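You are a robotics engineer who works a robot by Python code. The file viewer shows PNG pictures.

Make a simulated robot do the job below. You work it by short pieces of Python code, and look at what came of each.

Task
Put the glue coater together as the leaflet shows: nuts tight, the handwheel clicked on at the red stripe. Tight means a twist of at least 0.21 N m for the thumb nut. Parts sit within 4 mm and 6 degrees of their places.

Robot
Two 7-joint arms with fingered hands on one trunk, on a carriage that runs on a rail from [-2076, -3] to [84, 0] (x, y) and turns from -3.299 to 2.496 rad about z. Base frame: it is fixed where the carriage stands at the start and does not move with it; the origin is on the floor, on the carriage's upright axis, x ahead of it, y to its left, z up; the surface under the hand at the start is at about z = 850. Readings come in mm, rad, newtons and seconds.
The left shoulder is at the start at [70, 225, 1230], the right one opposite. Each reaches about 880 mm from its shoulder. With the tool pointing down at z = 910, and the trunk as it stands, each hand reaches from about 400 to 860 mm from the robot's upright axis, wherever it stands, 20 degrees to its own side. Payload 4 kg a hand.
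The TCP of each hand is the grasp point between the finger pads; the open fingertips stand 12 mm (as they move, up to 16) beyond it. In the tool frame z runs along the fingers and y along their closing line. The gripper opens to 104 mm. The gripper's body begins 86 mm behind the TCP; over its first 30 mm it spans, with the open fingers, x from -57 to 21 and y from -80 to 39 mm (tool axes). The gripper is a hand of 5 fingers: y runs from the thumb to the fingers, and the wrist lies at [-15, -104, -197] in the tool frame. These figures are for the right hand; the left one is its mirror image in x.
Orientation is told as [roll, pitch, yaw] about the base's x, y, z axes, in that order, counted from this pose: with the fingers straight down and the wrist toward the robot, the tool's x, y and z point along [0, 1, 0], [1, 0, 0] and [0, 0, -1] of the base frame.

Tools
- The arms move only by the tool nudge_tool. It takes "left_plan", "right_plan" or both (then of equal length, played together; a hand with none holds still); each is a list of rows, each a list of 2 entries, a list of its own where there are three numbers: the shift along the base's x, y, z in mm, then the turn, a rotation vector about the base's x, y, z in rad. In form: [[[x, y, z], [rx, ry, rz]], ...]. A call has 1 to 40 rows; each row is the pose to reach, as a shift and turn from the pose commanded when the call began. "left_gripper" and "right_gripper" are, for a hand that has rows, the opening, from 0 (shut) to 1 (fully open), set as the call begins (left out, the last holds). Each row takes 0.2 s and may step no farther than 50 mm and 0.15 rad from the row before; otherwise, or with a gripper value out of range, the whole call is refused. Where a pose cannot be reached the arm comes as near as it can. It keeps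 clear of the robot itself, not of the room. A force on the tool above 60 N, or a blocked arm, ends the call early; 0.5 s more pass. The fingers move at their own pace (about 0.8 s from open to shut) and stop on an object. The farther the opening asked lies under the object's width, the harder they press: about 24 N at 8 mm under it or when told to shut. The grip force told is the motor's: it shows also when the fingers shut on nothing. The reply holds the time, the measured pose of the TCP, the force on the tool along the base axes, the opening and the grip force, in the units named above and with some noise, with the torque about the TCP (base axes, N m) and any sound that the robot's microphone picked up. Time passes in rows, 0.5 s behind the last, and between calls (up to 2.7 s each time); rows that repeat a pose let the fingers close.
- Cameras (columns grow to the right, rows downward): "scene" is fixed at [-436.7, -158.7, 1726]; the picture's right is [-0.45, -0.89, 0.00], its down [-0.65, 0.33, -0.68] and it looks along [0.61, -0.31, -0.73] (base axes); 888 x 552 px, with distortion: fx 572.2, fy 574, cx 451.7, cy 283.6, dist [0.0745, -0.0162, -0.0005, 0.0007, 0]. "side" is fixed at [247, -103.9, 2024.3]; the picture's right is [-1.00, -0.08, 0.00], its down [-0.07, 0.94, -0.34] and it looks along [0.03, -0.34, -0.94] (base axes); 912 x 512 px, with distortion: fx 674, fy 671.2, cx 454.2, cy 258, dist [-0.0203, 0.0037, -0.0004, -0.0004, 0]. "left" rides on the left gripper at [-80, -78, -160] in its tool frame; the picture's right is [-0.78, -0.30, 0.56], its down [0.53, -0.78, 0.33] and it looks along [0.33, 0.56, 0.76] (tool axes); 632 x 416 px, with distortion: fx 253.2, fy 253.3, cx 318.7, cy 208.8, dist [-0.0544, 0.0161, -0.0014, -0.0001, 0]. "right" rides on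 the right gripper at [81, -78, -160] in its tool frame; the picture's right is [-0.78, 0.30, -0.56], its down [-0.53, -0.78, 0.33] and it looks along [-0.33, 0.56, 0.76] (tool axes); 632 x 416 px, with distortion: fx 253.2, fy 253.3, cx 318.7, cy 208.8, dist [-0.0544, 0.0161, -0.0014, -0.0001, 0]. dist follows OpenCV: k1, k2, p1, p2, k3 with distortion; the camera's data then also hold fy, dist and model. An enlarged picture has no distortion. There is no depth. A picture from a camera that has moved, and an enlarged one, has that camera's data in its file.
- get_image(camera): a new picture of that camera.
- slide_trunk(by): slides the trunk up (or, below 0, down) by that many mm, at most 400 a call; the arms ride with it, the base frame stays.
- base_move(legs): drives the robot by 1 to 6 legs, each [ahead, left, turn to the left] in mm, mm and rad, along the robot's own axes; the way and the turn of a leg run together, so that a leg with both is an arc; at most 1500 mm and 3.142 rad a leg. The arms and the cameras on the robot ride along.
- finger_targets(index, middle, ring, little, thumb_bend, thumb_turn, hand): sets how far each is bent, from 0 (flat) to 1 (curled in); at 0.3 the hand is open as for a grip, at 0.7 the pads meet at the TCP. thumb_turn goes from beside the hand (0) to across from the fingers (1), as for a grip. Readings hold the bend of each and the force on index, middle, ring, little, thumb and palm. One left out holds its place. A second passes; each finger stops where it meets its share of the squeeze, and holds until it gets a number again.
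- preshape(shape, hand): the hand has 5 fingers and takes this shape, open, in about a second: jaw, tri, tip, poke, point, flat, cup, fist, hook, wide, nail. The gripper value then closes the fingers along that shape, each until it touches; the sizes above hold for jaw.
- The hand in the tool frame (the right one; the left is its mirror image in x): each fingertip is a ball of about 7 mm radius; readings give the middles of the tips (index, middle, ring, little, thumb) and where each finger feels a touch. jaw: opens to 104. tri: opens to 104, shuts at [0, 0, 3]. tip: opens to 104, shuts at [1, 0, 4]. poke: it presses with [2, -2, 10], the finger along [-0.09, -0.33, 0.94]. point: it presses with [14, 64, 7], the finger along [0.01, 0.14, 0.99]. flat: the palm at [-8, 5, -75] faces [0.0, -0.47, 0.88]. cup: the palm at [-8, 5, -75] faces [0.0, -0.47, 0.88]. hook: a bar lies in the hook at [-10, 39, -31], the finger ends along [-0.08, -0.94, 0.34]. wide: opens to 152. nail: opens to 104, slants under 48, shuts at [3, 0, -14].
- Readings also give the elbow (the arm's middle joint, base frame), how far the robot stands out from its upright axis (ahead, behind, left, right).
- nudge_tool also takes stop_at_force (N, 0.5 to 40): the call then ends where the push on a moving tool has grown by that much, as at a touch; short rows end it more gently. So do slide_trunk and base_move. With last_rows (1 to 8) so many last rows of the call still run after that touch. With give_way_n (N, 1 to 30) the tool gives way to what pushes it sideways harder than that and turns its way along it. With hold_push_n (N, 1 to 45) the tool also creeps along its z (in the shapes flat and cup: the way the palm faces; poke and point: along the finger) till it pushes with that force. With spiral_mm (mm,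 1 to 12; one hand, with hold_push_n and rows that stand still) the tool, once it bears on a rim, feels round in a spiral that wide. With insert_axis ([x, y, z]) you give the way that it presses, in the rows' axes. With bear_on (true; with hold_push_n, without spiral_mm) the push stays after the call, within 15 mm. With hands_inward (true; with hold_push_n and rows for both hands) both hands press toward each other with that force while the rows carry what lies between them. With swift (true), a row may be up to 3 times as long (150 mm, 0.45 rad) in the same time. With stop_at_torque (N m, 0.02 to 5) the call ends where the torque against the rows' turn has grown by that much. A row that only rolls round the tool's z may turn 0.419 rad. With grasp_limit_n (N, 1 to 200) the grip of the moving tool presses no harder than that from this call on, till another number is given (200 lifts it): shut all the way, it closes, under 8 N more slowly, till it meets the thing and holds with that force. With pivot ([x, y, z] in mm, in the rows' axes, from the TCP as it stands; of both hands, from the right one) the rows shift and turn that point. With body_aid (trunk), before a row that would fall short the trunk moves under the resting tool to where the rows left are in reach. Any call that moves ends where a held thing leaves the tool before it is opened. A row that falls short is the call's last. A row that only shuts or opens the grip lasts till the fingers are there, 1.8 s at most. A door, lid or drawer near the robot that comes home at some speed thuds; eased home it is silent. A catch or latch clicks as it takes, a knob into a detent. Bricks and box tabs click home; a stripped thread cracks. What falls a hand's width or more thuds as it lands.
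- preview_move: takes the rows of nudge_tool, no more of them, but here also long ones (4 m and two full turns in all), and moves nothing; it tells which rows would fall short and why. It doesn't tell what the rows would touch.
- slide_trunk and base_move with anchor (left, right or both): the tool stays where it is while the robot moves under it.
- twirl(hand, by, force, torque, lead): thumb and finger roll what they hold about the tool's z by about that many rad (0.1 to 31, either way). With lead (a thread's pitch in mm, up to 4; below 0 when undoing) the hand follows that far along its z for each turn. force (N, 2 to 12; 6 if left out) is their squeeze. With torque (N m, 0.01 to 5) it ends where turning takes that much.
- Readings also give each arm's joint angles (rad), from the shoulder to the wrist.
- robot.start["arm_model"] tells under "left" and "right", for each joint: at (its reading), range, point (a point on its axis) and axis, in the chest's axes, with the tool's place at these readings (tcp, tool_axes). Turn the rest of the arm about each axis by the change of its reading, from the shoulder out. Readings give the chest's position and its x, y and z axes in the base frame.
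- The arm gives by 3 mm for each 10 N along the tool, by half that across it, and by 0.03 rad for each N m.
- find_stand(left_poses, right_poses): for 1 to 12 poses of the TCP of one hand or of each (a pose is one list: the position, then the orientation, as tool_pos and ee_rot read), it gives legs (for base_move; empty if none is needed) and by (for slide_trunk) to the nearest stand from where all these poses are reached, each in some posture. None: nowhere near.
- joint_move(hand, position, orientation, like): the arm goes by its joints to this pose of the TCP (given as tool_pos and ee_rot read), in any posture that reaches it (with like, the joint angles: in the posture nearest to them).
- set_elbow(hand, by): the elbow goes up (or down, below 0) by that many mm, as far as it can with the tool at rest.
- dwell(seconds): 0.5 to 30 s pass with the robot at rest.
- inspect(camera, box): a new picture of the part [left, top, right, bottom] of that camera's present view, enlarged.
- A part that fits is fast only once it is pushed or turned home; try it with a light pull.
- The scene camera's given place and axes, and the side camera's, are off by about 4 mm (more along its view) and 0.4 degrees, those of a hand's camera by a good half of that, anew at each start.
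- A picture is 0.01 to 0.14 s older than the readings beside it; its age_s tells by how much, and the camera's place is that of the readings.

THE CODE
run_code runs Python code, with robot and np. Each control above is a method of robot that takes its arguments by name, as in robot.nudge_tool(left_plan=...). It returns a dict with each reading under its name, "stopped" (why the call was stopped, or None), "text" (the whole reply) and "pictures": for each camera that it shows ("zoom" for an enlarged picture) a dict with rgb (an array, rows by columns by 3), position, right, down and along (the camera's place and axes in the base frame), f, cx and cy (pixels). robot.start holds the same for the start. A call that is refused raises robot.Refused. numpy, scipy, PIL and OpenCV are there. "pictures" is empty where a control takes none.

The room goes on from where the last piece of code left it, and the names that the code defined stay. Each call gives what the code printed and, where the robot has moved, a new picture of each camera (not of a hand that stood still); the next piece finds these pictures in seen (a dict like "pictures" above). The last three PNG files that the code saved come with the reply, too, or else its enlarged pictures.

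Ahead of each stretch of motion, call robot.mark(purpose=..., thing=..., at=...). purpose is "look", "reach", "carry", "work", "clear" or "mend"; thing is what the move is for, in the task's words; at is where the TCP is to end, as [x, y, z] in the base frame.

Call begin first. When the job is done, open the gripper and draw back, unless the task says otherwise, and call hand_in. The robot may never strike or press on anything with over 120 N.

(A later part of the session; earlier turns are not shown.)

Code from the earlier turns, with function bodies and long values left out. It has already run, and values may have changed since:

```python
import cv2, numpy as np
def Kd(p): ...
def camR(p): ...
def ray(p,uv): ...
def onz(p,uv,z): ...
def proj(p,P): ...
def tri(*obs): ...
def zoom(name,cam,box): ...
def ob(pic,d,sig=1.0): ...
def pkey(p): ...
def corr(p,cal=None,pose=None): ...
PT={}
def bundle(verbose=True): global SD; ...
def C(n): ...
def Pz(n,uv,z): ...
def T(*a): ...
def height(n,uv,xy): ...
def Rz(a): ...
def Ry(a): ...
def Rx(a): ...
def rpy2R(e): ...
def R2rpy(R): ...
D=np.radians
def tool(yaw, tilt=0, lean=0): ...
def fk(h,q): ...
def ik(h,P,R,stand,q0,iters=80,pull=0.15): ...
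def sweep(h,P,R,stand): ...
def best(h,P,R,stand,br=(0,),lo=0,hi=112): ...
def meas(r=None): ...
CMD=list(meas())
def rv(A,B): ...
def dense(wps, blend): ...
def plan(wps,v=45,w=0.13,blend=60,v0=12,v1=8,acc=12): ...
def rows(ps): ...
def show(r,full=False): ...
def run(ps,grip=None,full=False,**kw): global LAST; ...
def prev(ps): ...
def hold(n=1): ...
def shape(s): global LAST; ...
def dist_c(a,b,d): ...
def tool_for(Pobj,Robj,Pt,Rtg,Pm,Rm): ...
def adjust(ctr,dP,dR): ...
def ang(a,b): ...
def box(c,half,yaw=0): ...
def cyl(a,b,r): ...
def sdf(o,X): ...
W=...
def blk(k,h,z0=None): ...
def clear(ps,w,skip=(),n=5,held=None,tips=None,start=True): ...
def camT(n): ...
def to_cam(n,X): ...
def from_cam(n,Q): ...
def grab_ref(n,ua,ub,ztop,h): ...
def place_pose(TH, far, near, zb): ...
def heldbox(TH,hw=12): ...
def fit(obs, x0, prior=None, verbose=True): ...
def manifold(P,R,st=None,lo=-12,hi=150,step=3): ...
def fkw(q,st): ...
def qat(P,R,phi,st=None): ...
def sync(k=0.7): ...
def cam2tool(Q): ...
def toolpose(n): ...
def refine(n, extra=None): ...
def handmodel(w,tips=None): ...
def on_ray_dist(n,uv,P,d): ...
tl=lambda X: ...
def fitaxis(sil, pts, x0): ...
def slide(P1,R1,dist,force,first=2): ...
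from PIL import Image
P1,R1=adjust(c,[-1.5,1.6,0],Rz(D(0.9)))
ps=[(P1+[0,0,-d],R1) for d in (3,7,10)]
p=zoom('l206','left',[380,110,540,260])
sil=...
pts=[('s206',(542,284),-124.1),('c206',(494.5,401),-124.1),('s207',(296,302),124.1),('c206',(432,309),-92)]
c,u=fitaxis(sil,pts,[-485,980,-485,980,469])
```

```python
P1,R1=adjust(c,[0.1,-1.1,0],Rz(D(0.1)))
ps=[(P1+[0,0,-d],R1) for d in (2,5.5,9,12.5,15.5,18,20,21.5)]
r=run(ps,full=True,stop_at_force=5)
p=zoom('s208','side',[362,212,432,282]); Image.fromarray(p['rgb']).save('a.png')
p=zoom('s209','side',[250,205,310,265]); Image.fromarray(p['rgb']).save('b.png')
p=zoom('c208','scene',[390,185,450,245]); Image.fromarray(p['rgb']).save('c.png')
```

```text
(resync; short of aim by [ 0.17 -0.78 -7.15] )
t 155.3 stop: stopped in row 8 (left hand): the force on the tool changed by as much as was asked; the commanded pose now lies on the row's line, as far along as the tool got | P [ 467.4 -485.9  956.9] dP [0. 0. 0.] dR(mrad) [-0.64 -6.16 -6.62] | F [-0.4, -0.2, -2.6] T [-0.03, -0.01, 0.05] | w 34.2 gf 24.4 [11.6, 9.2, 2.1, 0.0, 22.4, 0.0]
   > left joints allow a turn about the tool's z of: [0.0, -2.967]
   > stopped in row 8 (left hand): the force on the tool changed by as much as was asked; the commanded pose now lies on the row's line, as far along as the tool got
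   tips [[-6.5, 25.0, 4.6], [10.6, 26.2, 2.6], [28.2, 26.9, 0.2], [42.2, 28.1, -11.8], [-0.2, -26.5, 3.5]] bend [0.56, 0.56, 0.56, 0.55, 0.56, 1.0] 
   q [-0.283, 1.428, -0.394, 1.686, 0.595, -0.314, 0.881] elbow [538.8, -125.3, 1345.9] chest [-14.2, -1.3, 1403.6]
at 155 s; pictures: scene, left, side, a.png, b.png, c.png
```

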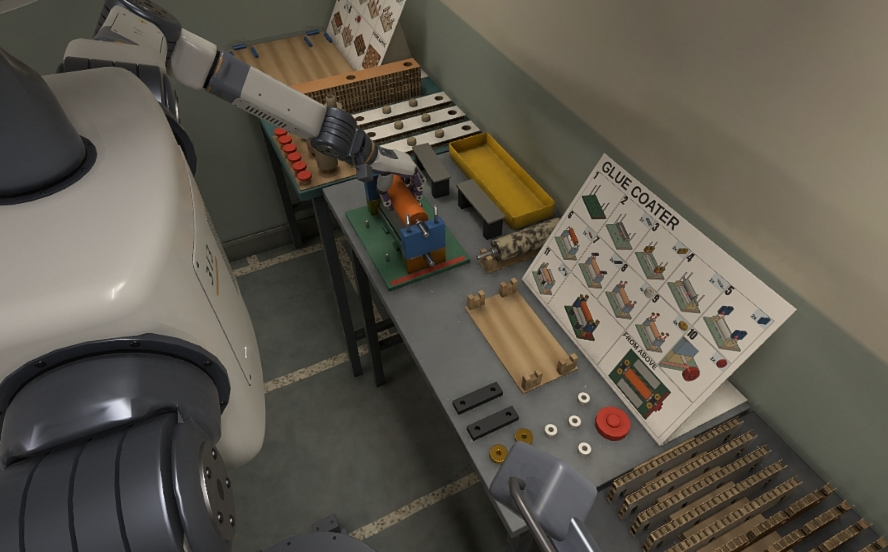

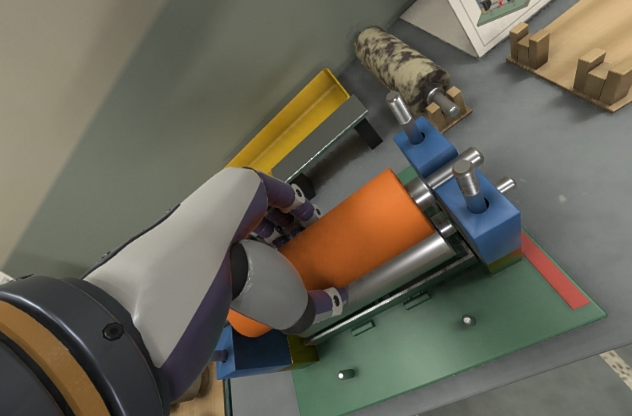

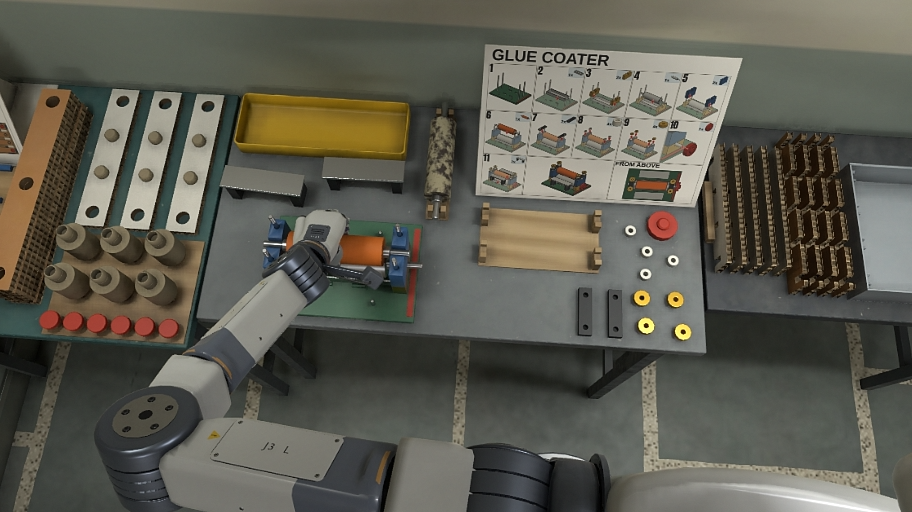

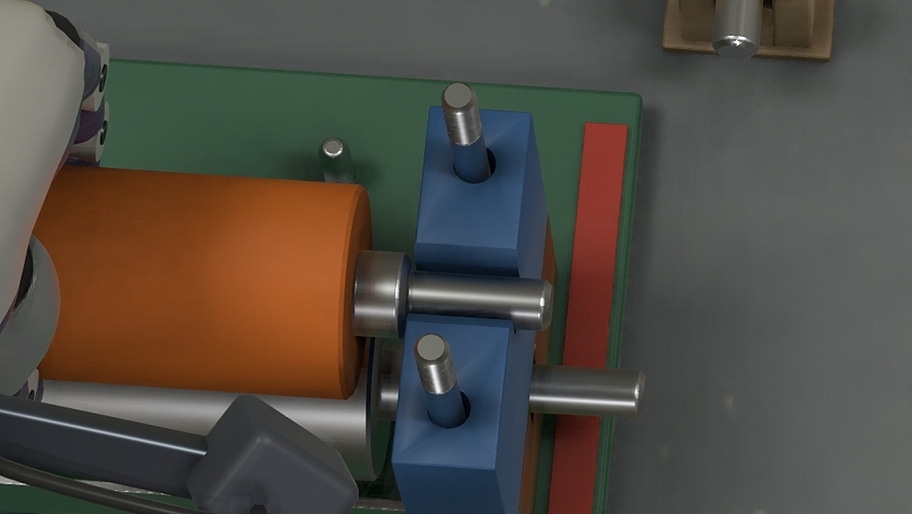

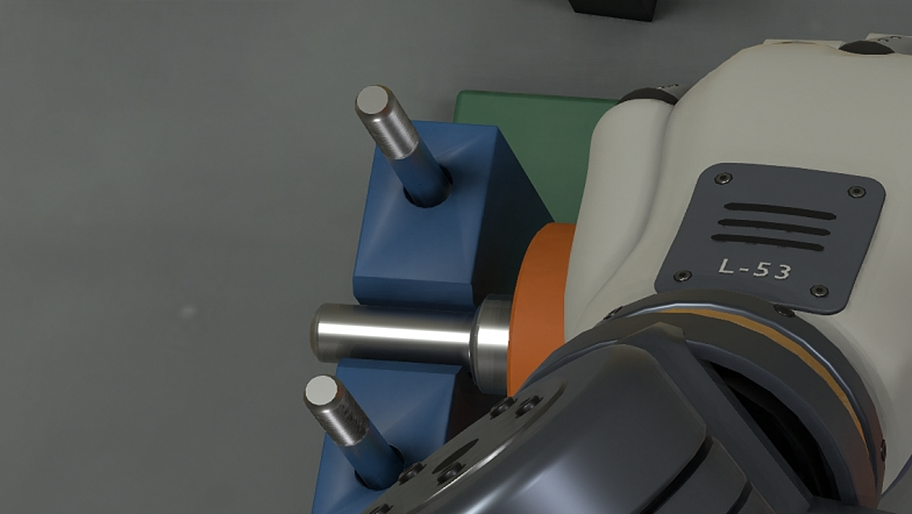

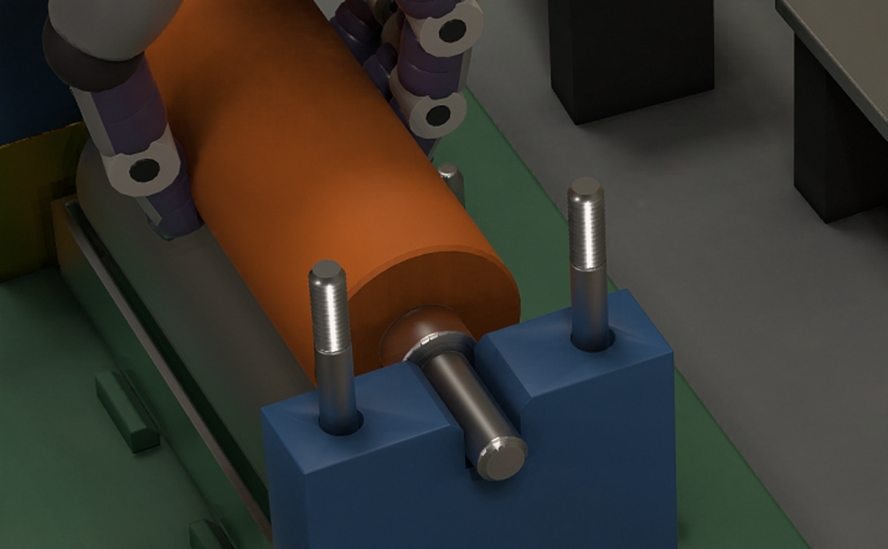

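```python
W['orange']=cyl([388.7,-484.3,961],[548.7,-484.3,961],25); W['orangeS']=cyl([344.6,-484.3,961],[592.8,-484.3,961],6)
print(PT['p1a'],PT['p1b'],PT['p2a'],PT['p2b'])
c1=(PT['p1a']+PT['p1b'])/2
Rg=tool(-90,0,0.8); Pg=np.array([c1[0]-2.5,c1[1],862.5])
ps=hold(2)+plan([(CMD[0]+[0,0,85],None,40),([300,-465,1045],None,80),(Pg+[0,0,110],Rg,70),(Pg+[0,0,35],Rg)],v=45,v0=10,v1=8)
prev(ps); clear(ps,100,n=8)
clear([(Pg+[0,0,35],Rg),(Pg,Rg)],104,start=False)
for q in ps: print(q[0])
p=zoom('s210','side',[565,275,635,350]); Image.fromarray(p['rgb']).save('a.png')
p=zoom('c210','scene',[440,370,540,450]); Image.fromarray(p['rgb']).save('b.png')
p=zoom('s211','side',[520,115,660,160]); Image.fromarray(p['rgb']).save('c.png')
```

```text
[  28.78 -402.92  862.19] [  28.87 -462.9   862.18] [ -25.15 -403.01  862.19] [ -25.1  -462.98  862.18]
18 rows: every row is in reach
clearance: post12-531 15.1 index2 r18 | orange 20.1 little1 r1 | studD 25.6 middle2 r8 | p1 26.8 middle2 r18 | board 35.1 middle2 r18 | bench 35.9 thumb3 r18 | studC 37.2 thumb3 r8 | orangeS 39.1 little1 r1
clearance: bench 0.9 thumb3 r1 | p1 5.3 index2 r1 | board 5.7 middle2 r1 | post12-531 12.9 index2 r1 | p2 27.6 index2 r1
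[ 467.4 -485.9  956.9]
[ 467.4 -485.9  956.9]
[ 467.4  -485.9   969.79]
[ 467.4  -485.9   994.14]
[ 460.5  -485.04 1028.44]
[ 421.4  -480.16 1042.75]
[ 377.75 -474.71 1043.56]
[ 334.11 -469.31 1042.58]
[ 290.85 -464.04 1038.27]
[ 247.78 -458.89 1030.59]
[ 205.46 -453.91 1019.96]
[ 163.21 -448.96 1008.76]
[ 120.95 -444.01  997.57]
[  78.99 -439.09  985.53]
[  44.28 -435.01  960.91]
[  29.58 -433.29  930.78]
[  26.45 -432.92  908.45]
[  26.32 -432.91  897.5 ]
at 155 s; pictures: scene, side, a.png, b.png, c.png
```

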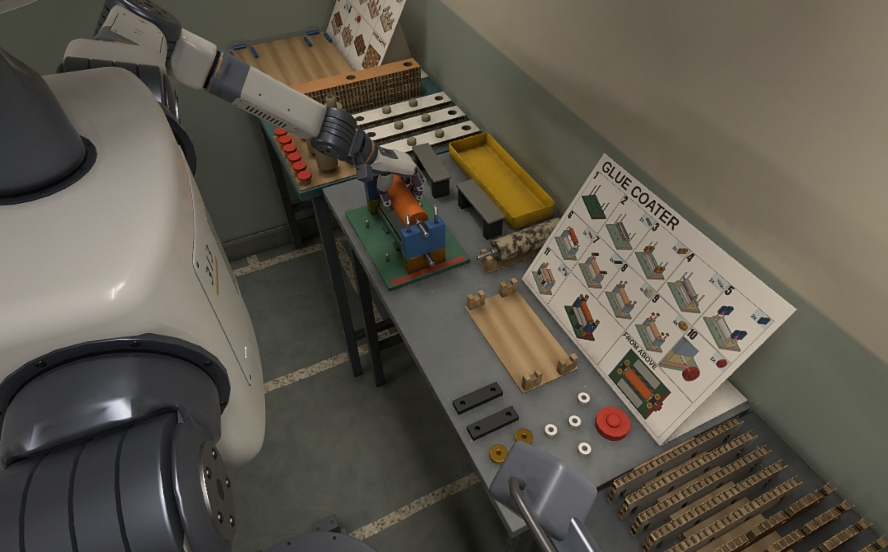

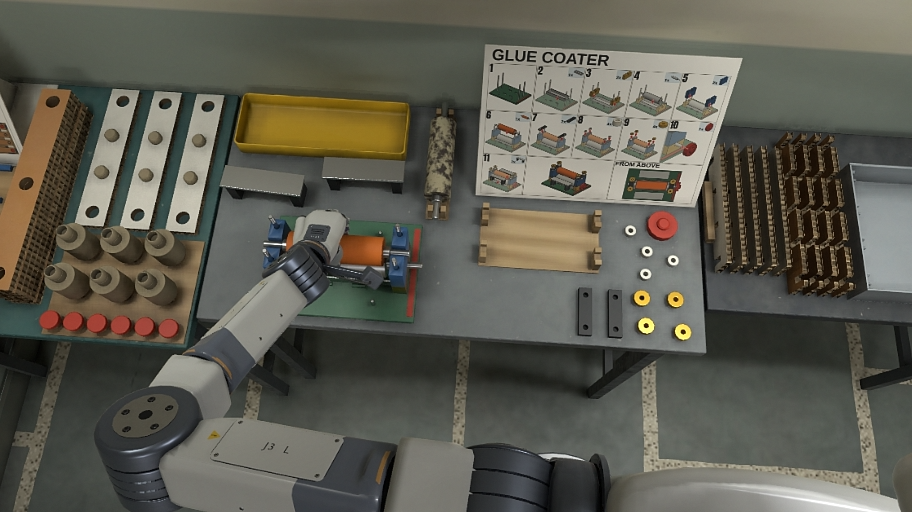

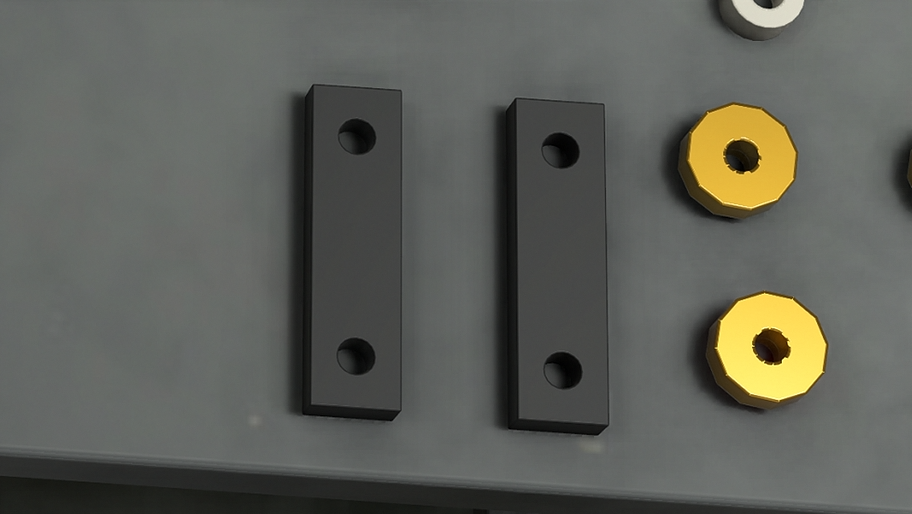

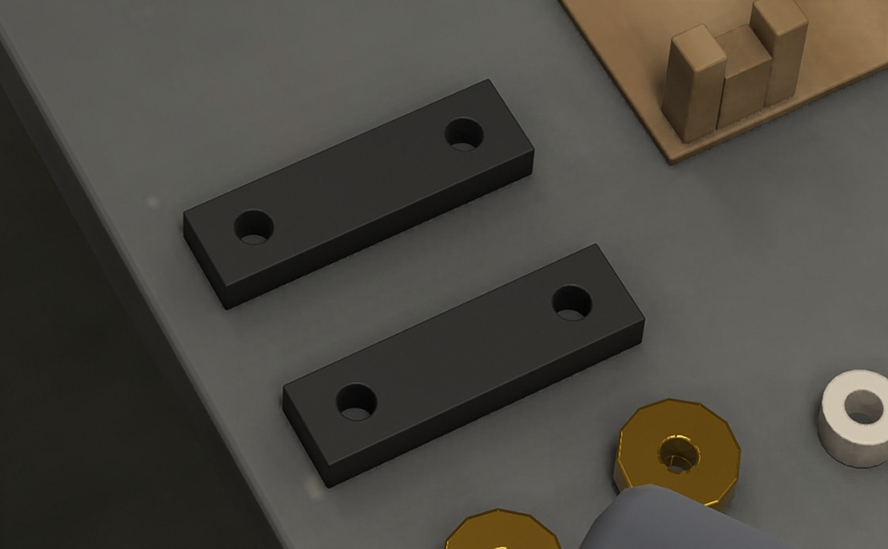

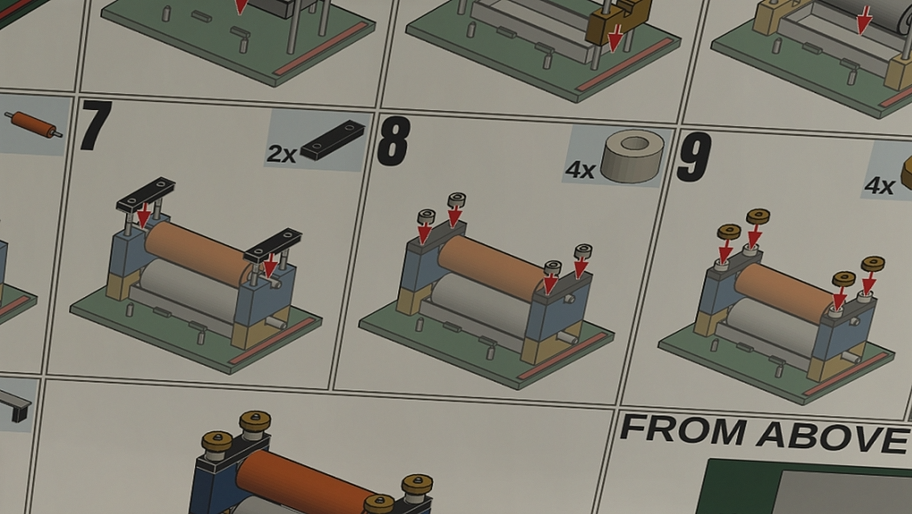

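```python
robot.mark(purpose='clear',thing='orange roller',at=[467,-486,1030])
r=run(ps[:5],grip=1.0) if False else None
robot.mark(purpose='reach',thing='black plate',at=[float(v) for v in Pg])
r=run(ps,grip=1.0,full=True)
p=zoom('l212','left',[220,150,480,340]); Image.fromarray(p['rgb']).save('a.png')
p=zoom('s212','side',[250,205,430,305]); Image.fromarray(p['rgb']).save('b.png')
p=zoom('c212','scene',[345,145,465,265]); Image.fromarray(p['rgb']).save('c.png')
print({k:np.round(proj(C('l212'),PT[k])[0],1).tolist() for k in ['p1a','p1b','p2a','p2b','n1','n3']})
```

```text
t 164.8 stop: None | P [  26.8 -433.8  895.8] dP [ 0.48 -0.89 -1.7 ] dR(mrad) [-1.04  3.    0.75] | F [0.4, 0.0, -1.0] T [-0.01, 0.02, -0.02] | w 94.4 gf 0.0 [0.0, 0.0, 0.0, 0.0, 0.0, 0.0]
   > left joints allow a turn about the tool's z of: [4.538, -1.222]
   tips [[-6.5, 58.5, 1.7], [11.7, 58.9, 3.9], [28.5, 58.8, 0.1], [42.9, 56.8, -18.2], [-0.2, -59.0, 1.2]] bend [0.3, 0.3, 0.3, 0.3, 0.35, 0.97] 
   q [0.131, 0.391, -0.894, 1.873, -0.229, -1.302, 1.086] elbow [313.2, -157.0, 1087.8] chest [-14.5, -1.0, 1403.3]
{'p1a': [323.9, 333.9], 'p1b': [272.7, 196.4], 'p2a': [456.8, 268.2], 'p2b': [380.1, 129.8], 'n1': [487.8, 55.5], 'n3': [597.5, 158.6]}
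at 167 s; pictures: scene, left, side, a.png, b.png, c.png
```

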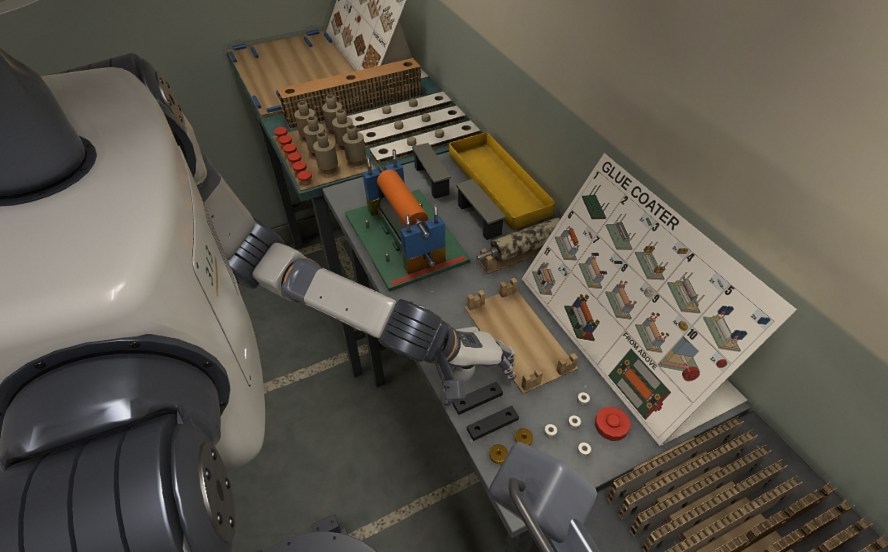

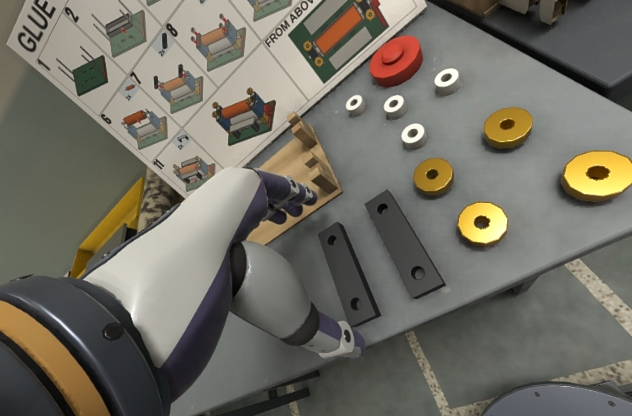

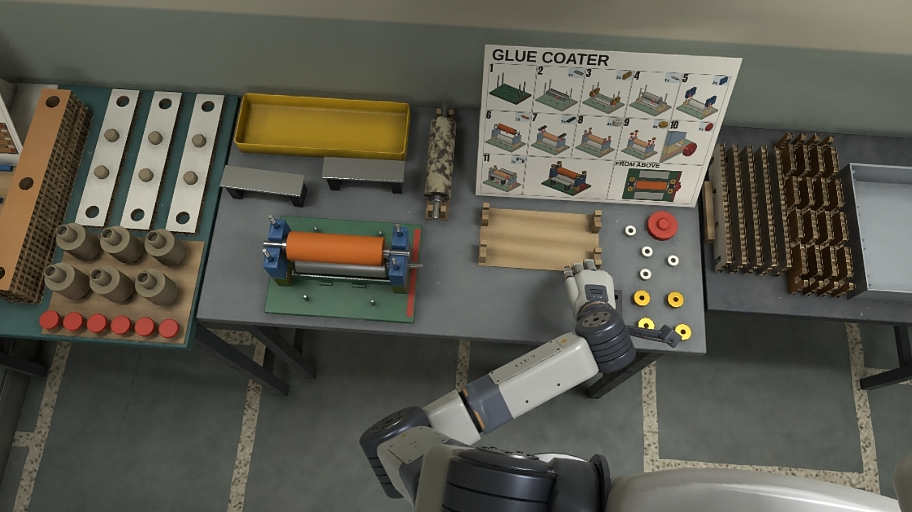

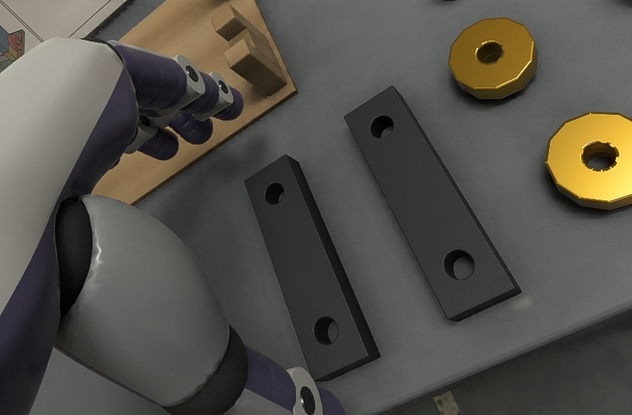

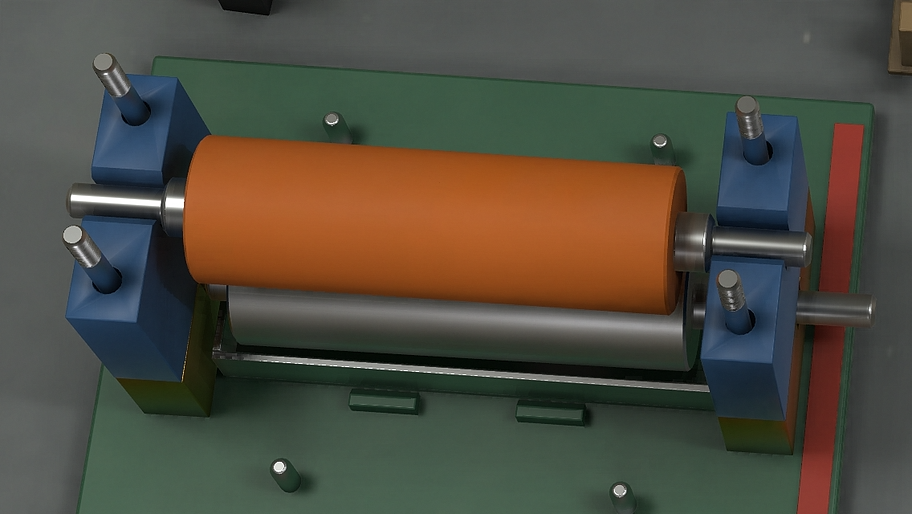

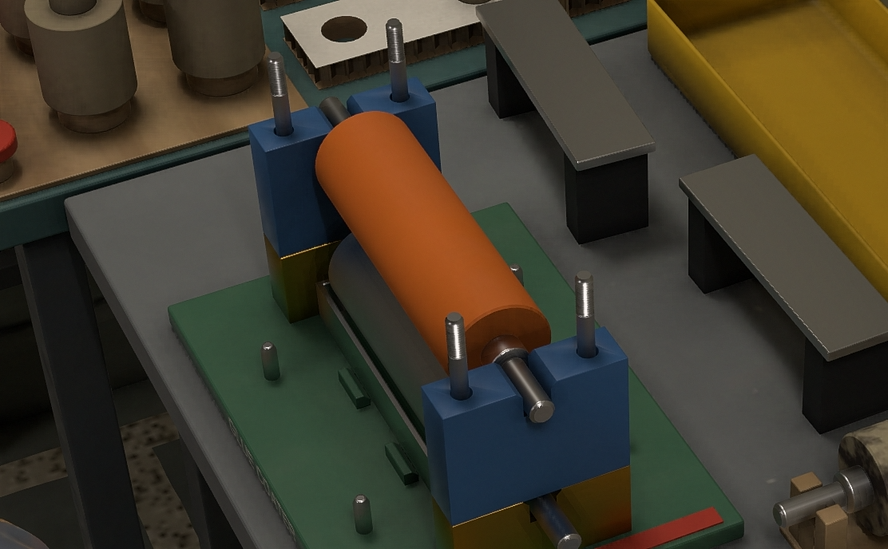

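```python
ob('l212',{'p1a':(326,330),'p1b':(274,193),'p2a':(459,264),'p2b':(381.5,126),'n1':(489.5,53),'n3':(599,155.5)},1.3)
refine('l212'); Pa,Ra=toolpose('l212'); print(Pa,Pa-CMD[0],rv(Ra,CMD[1])*1e3)
```

```text
pose corr [-0.58  0.99 -0.21 -0.82 -0.33  0.09] res [0.5 0.5 0.7 0.7 0.4 0.5]
[  27.4  -434.27  895.37] [ 1.08 -1.36 -2.13] [-2.45  1.74  0.15]
at 167 s; pictures: none, as the robot has not moved
```

```python
Pg2=Pg+[-0.7,0.9,0]
ps=[(np.r_[Pg2[:2],z],Rg) for z in (893,888,883,878,873,869,866,864,862.5,861,860)]
r=run(ps,full=True,stop_at_force=2.5)
p=zoom('l213','left',[220,150,480,360]); Image.fromarray(p['rgb']).save('a.png')
```

```text
(resync; short of aim by [-0.28  0.29 -0.7 ] )
t 172.0 stop: stopped in row 11 (left hand): the force on the tool changed by as much as was asked; the commanded pose now lies on the row's line, as far along as the tool got | P [  25.9 -432.3  860.7] dP [0. 0. 0.] dR(mrad) [-3.04  3.    0.75] | F [0.4, -1.5, 1.1] T [-0.03, -0.01, 0.01] | w 94.0 gf 0.0 [0.0, 0.5, 0.0, 0.0, 0.0, 0.0]
   > left joints allow a turn about the tool's z of: [4.363, -1.222]
   > stopped in row 11 (left hand): the force on the tool changed by as much as was asked; the commanded pose now lies on the row's line, as far along as the tool got
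   tips [[-6.5, 58.5, 1.7], [11.1, 58.8, 2.9], [28.5, 58.8, 0.1], [42.9, 56.8, -18.2], [-0.2, -59.0, 1.2]] bend [0.3, 0.3, 0.3, 0.3, 0.35, 0.97] 
   q [0.119, 0.379, -0.92, 1.77, -0.269, -1.213, 1.138] elbow [307.1, -152.2, 1087.1] chest [-14.3, -0.9, 1403.4]
at 173 s; pictures: scene, left, side, a.png
```

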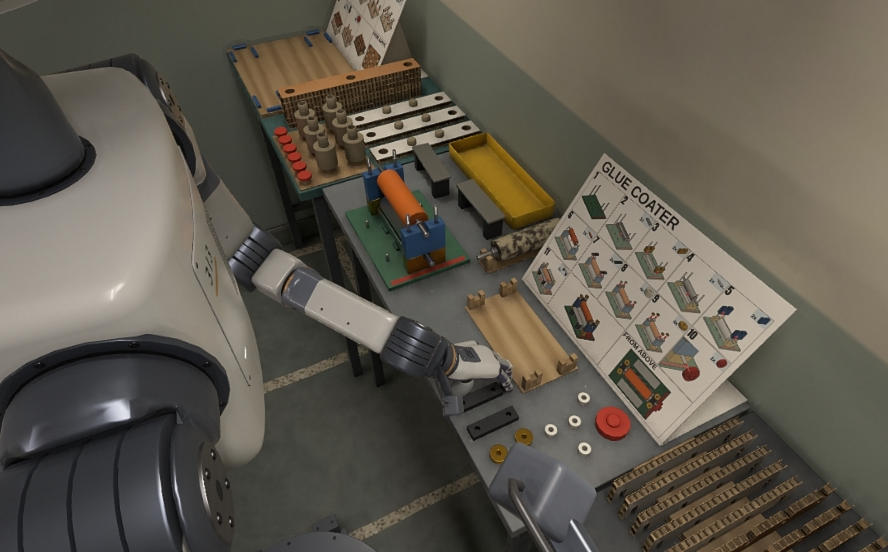

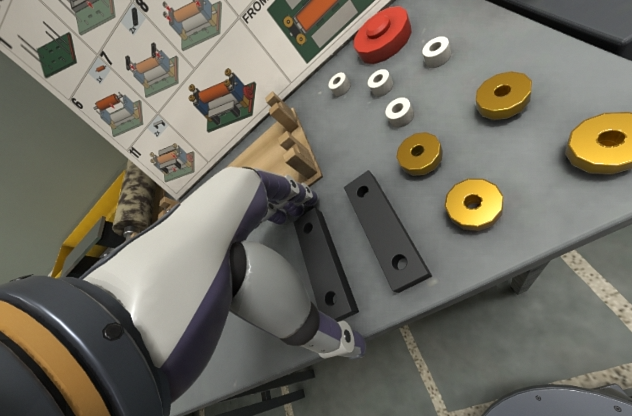

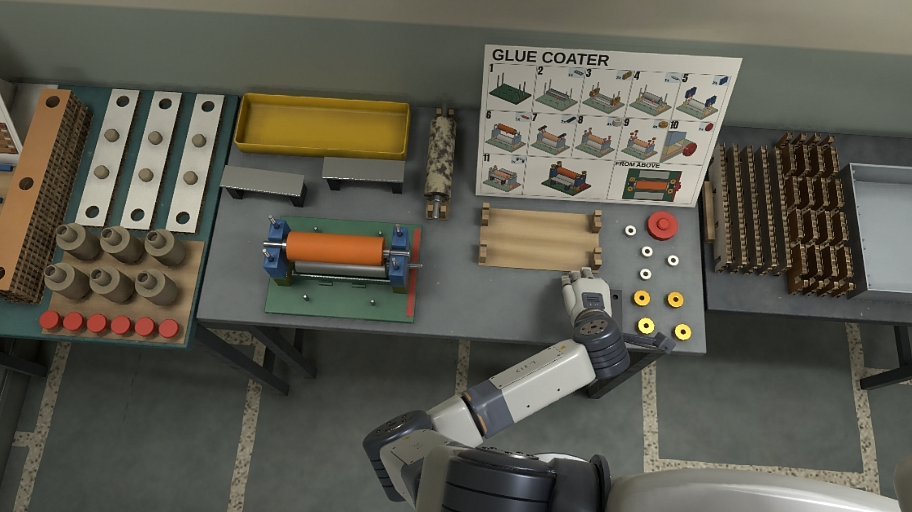

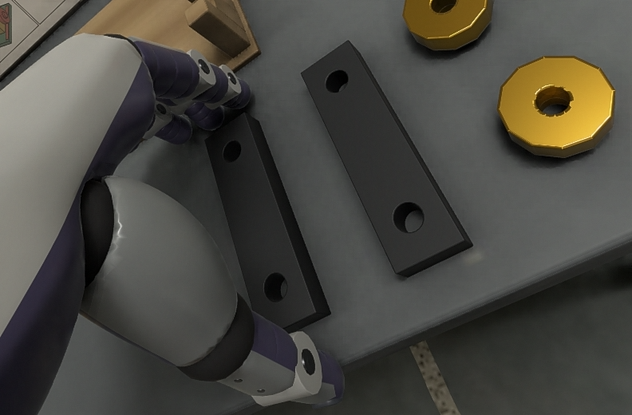

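```python
P1=CMD[0]+[0,0,0.8]
r=run([(P1,CMD[1])]*4,grip=0.70,full=True)
p=zoom('l214','left',[220,150,480,360]); Image.fromarray(p['rgb']).save('a.png')
p=zoom('l215','left',[270,195,390,335]); Image.fromarray(p['rgb']).save('b.png')
```

```text
t 176.2 stop: None | P [  25.7 -431.4  861.4] dP [-0.2  0.9 -0.1] dR(mrad) [-0.04  3.   -1.25] | F [-0.3, 0.9, 3.0] T [0.04, -0.01, -0.01] | w 82.3 gf 23.6 [13.3, 9.2, 0.1, 0.1, 23.1, 0.0]
   > left_mean force: [-0.1, 1.11, 3.27]
   > right_mean force: [-0.04, 0.03, -0.05]
   > left joints allow a turn about the tool's z of: [4.363, -1.222]
   tips [[-5.2, 48.6, 4.0], [11.0, 49.3, 3.2], [28.0, 43.1, -0.1], [42.3, 44.3, -12.3], [0.6, -47.8, 2.5]] bend [0.38, 0.38, 0.43, 0.45, 0.4, 0.99] 
   q [0.12, 0.379, -0.918, 1.773, -0.264, -1.216, 1.134] elbow [307.1, -152.2, 1087.1] chest [-14.2, 0.1, 1403.4]
at 176 s; pictures: scene, left, side, a.png, b.png
```

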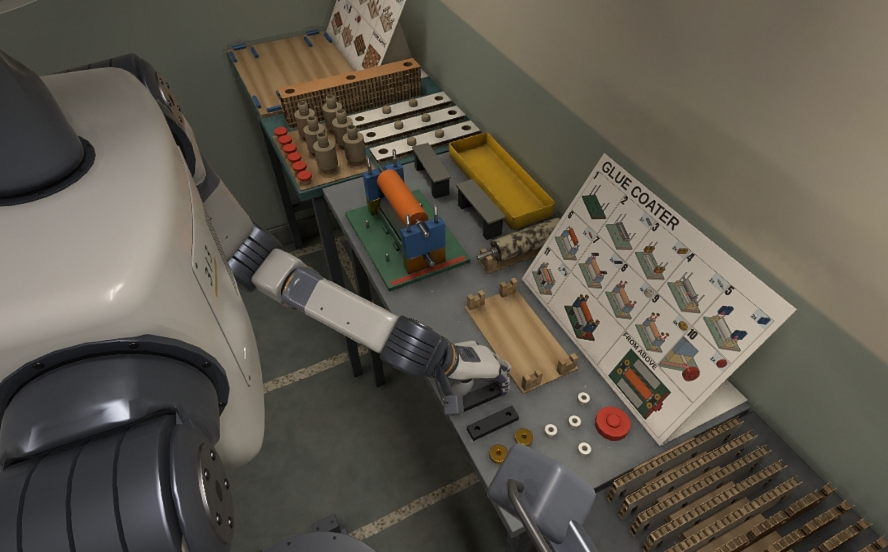

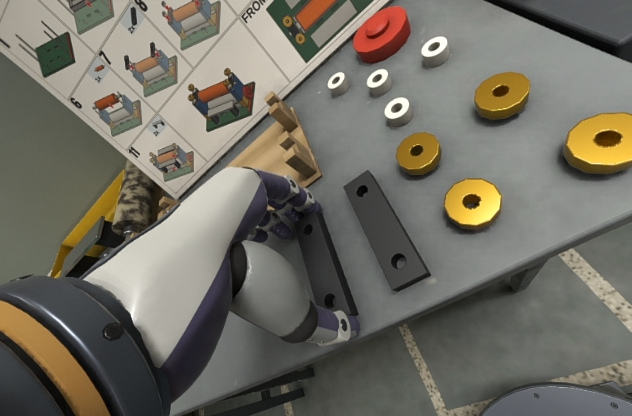

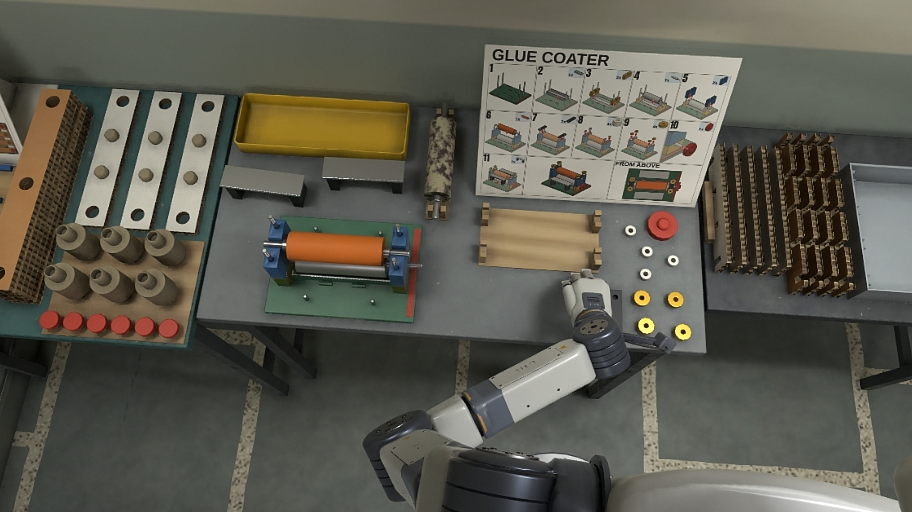

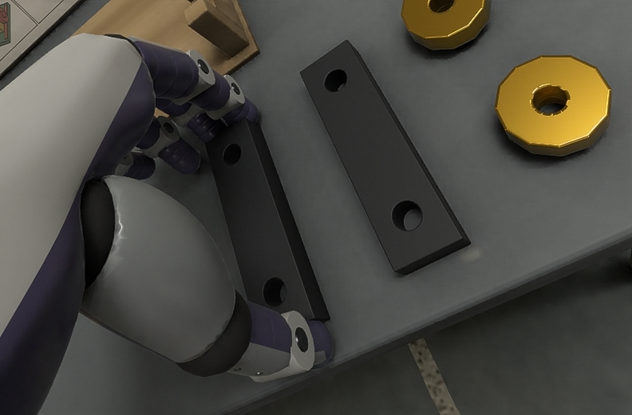

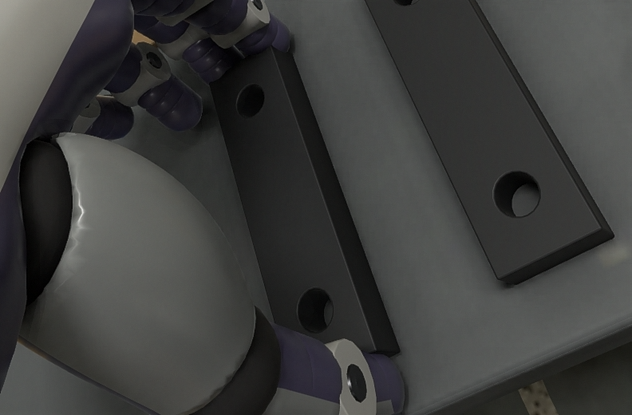

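```python
ob('l214',{'p2b':(335.5,80.5),'p2a':(406.5,215.5),'n3':(550,99.5)},1.3); ob('l215',{'p2a':(516.5,194.5)},1.5)
refine('l214')
QH,XH=grab_ref('l215',(250,101),(315.5,310.5),862.2,12)
Pa,Ra=toolpose('l215'); TH=(XH-Pa)@Ra; print(TH,Pa-CMD[0])
Pp,Rp=place_pose(TH,PT['Bt'],PT['At'],1010.2); print(Pp,R2rpy(Rp))
W.pop('p1',None)
ps=plan([(CMD[0]+[0,0,60],None,40),([230,-455,1040],Rp,80),(Pp+[0,0,24],Rp,14),(Pp+[0,0,6],Rp)],v=45,v0=8,v1=5,acc=10)
prev(ps+[(Pp+[0,0,-20],Rp),(Pp+[0,0,-42],Rp)]); clear(ps,82,held=heldbox(TH),n=6,skip=('bench',))
clear([(Pp,Rp),(Pp+[0,0,-41],Rp)],82,start=False); clear([(Pp,Rp),(Pp+[0,0,-41],Rp)],104,start=False)
for q in ps: print(q[0])
```

```text
pose corr [ 0.19 -0.37  0.05  0.09  0.1  -0.25] res [0.4 0.3 0.7 0.1]
holes [  29.4  -461.32  862.2 ] [  29.89 -400.96  862.2 ] spacing 60.362848177150916
[[  3.93  30.34   0.22]
 [  4.3  -30.01  -0.63]
 [  3.95  30.17  12.22]
 [  4.32 -30.18  11.37]] [-0.36  1.33  0.5 ]
[ 570.01 -484.22 1022.  ] [-0.   -0.01 -1.56]
20 rows: every row is in reach
clearance: studB 5.8 HELD r18 | studA 5.9 HELD r18 | board 15.1 middle2 r1 | post12-531 18.8 middle1 r1 | studC 19.8 HELD r11 | studD 20.3 HELD r11
clearance: b1 1.8 middle2 r1 | studA 6.0 thumb2 r1 | studB 6.7 index1 r1 | orange 23.1 index2 r1 | orangeS 37.3 middle2 r1
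clearance: studB 9.3 index1 r1 | b1 9.8 middle2 r1 | studA 11.8 thumb2 r1 | orange 31.8 index2 r1 | orangeS 47.6 index2 r1
[  25.9  -432.3   872.44]
[  26.67 -432.39  893.01]
[  37.44 -433.58  921.11]
[  68.27 -437.01  946.1 ]
[ 106.71 -441.29  968.42]
[ 145.33 -445.58  990.84]
[ 184.26 -449.86 1012.21]
[ 225.75 -454.11 1028.33]
[ 269.03 -458.24 1038.07]
[ 313.43 -462.17 1041.47]
[ 357.91 -465.99 1042.26]
[ 402.39 -469.81 1043.04]
[ 447.09 -473.66 1043.83]
[ 491.35 -477.46 1044.61]
[ 528.86 -480.68 1045.28]
[ 556.54 -483.06 1045.76]
[ 569.68 -484.19 1035.98]
[ 570.01 -484.22 1028.  ]
at 176 s; pictures: scene, side
```

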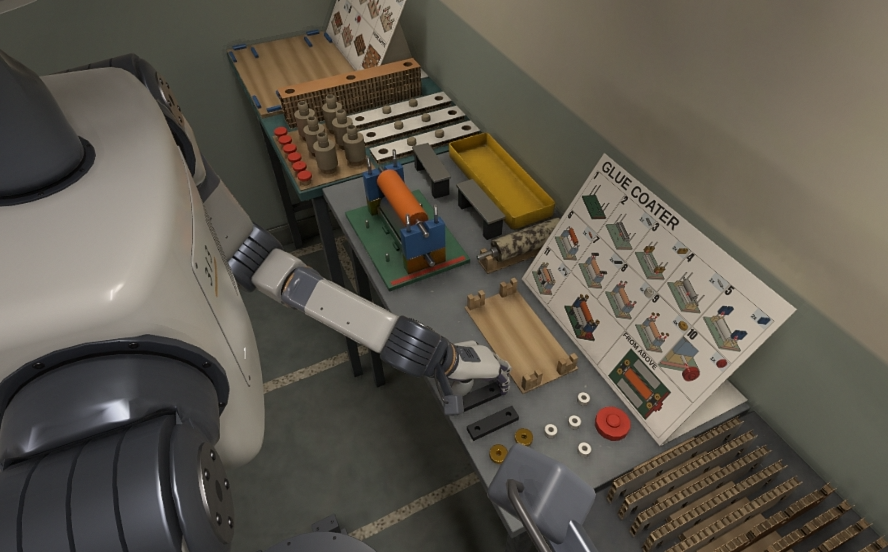

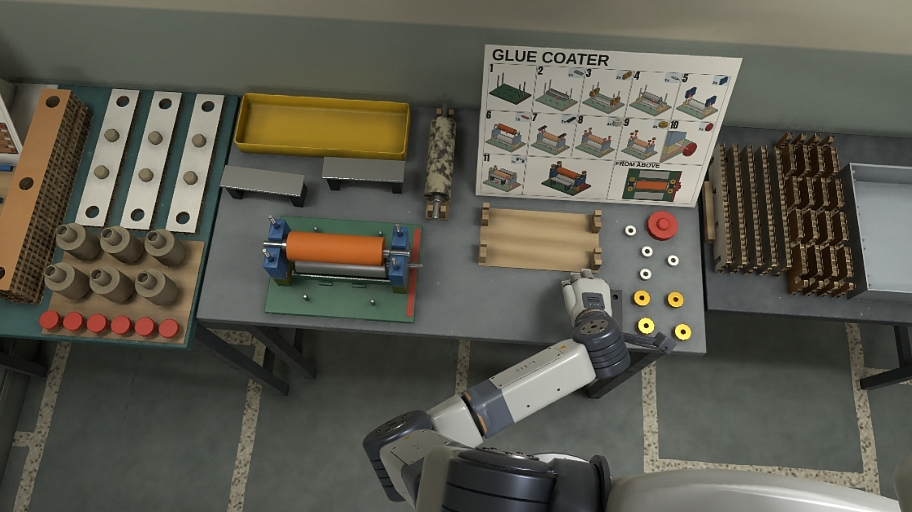

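```python
robot.mark(purpose='carry',thing='black plate',at=[570,-484,981])
ps=plan([(CMD[0]+[0,0,60],None,40),([230,-455,1042],Rp,80),(Pp+[0,0,26],Rp,14),(Pp+[0,0,8],Rp)],v=45,v0=8,v1=5,acc=10)
r=run(ps,full=True)
p=zoom('l216','left',[220,150,480,360]); Image.fromarray(p['rgb']).save('a.png')
p=zoom('l217','left',[270,195,390,335]); Image.fromarray(p['rgb']).save('b.png')
p=zoom('c216','scene',[345,125,425,200]); Image.fromarray(p['rgb']).save('c.png')
for n in ['l216','l217']: print({k:np.round(proj(C(n),PT[k])[0],1).tolist() for k in ['At','Bt','Ct','Dt','pinA','pinB']})
```

```text
t 180.4 stop: None | P [ 569.4 -482.4 1030.7] dP [-0.61  1.82  0.7 ] dR(mrad) [-0.83  0.92 -3.79] | F [0.1, -0.2, -0.9] T [-0.02, -0.01, 0.03] | w 82.3 gf 24.0 [13.6, 8.1, 0.0, 0.0, 21.7, 0.0]
   > left joints allow a turn about the tool's z of: [0.873, -3.316]
   tips [[-5.2, 48.6, 4.0], [11.0, 49.3, 3.2], [28.0, 43.1, -0.1], [42.3, 44.3, -12.3], [0.2, -46.5, 3.2]] bend [0.38, 0.38, 0.43, 0.44, 0.4, 0.99] 
   q [-0.51, 1.874, -0.466, 1.515, 0.51, 0.133, 1.422] elbow [522.7, -181.7, 1472.3] chest [-13.7, 0.7, 1400.6]
{'At': [300.4, 291.3], 'Bt': [256.3, 164.2], 'Ct': [992.9, -54.8], 'Dt': [774.9, -163.7], 'pinA': [514.3, 341.6], 'pinB': [399.9, 138.0]}
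{'At': [354.6, 309.4], 'Bt': [287.5, 115.9], 'Ct': [1409.3, -217.7], 'Dt': [1077.3, -383.5], 'pinA': [680.4, 386.1], 'pinB': [506.2, 76.0]}
at 180 s; pictures: scene, left, side, a.png, b.png, c.png
```

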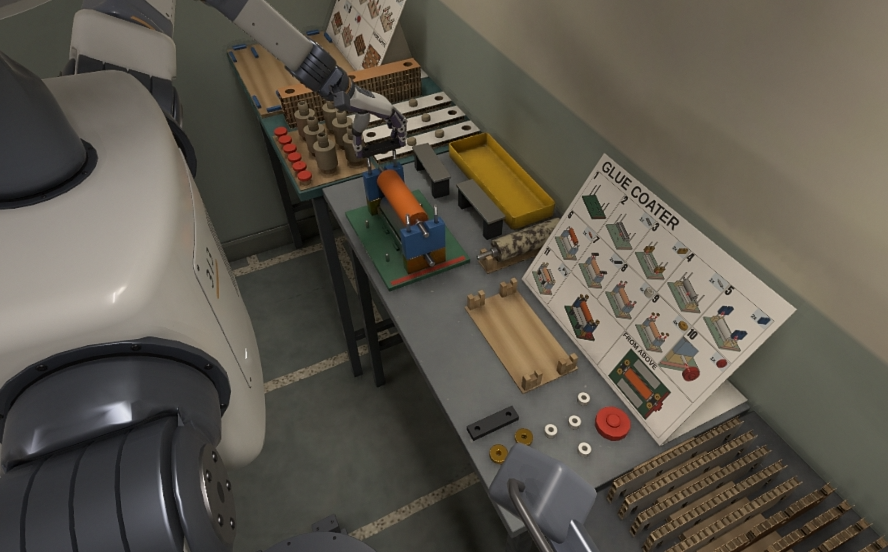

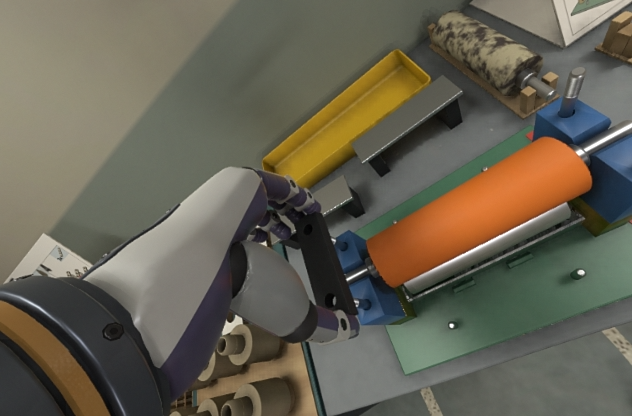

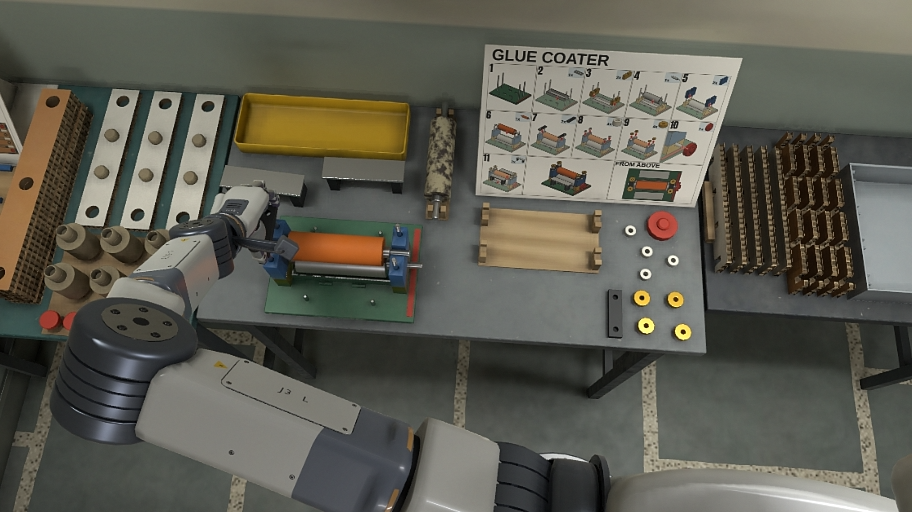

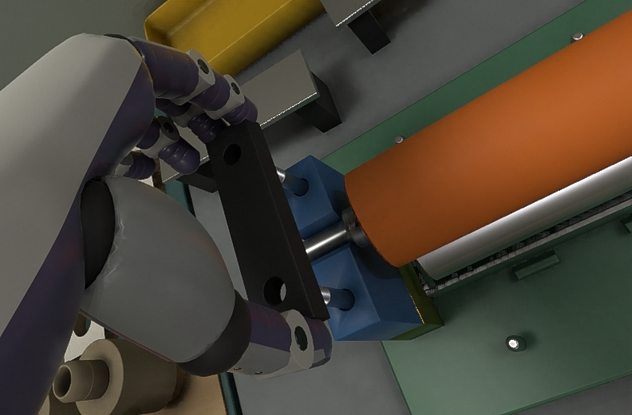

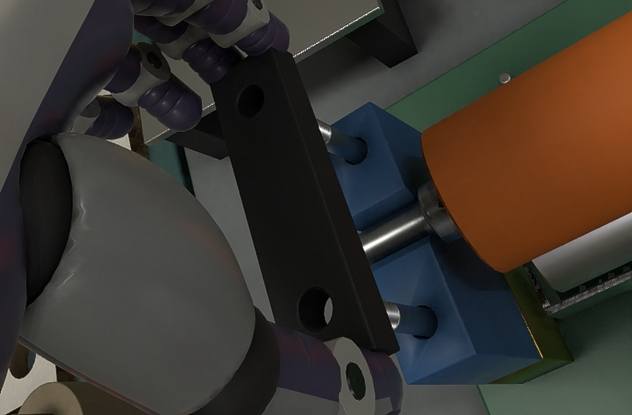

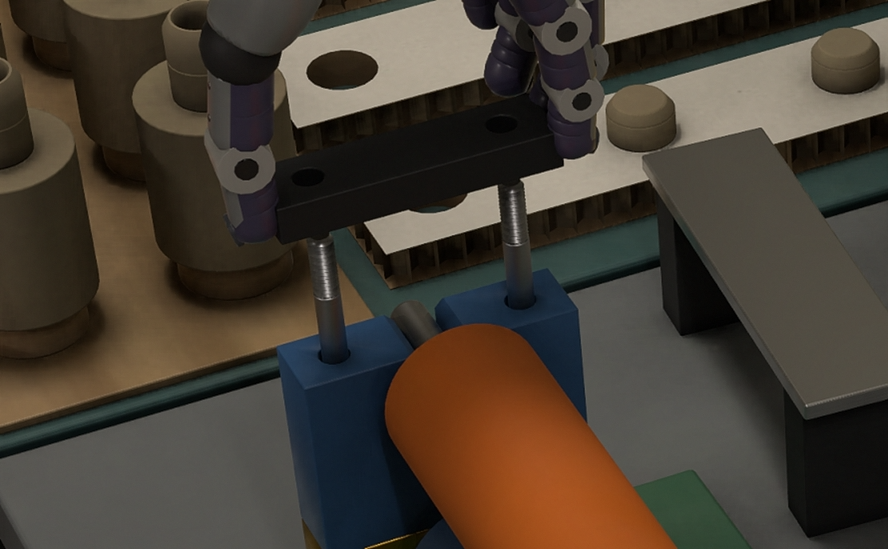

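```python
p=zoom('l218','left',[470,40,632,300]); Image.fromarray(p['rgb']).save('a.png')
print({k:np.round(proj(C('l218'),PT[k])[0],1).tolist() for k in ['Ct','Dt','pinA','pinB','pinC','pinD']})
print({k:np.round(proj(C('c216'),PT[k])[0],1).tolist() for k in ['At','Bt']})
for k in 'AB': print(k,proj(C('c216'),np.r_[PT[k+'t'][:2],969.1]),proj(C('l217'),np.r_[PT[k+'t'][:2],969.1]))
```

```text
{'Ct': [709.8, 132.8], 'Dt': [535.9, 46.0], 'pinA': [328.0, 449.0], 'pinB': [236.7, 286.7], 'pinC': [540.2, 368.0], 'pinD': [380.7, 203.6]}
{'At': [319.8, 236.2], 'Bt': [510.6, 181.9]}
A [[335.24 352.35]] [[421.47 319.45]]
B [[521.31 297.68]] [[353.54 148.05]]
at 180 s; pictures: a.png
```

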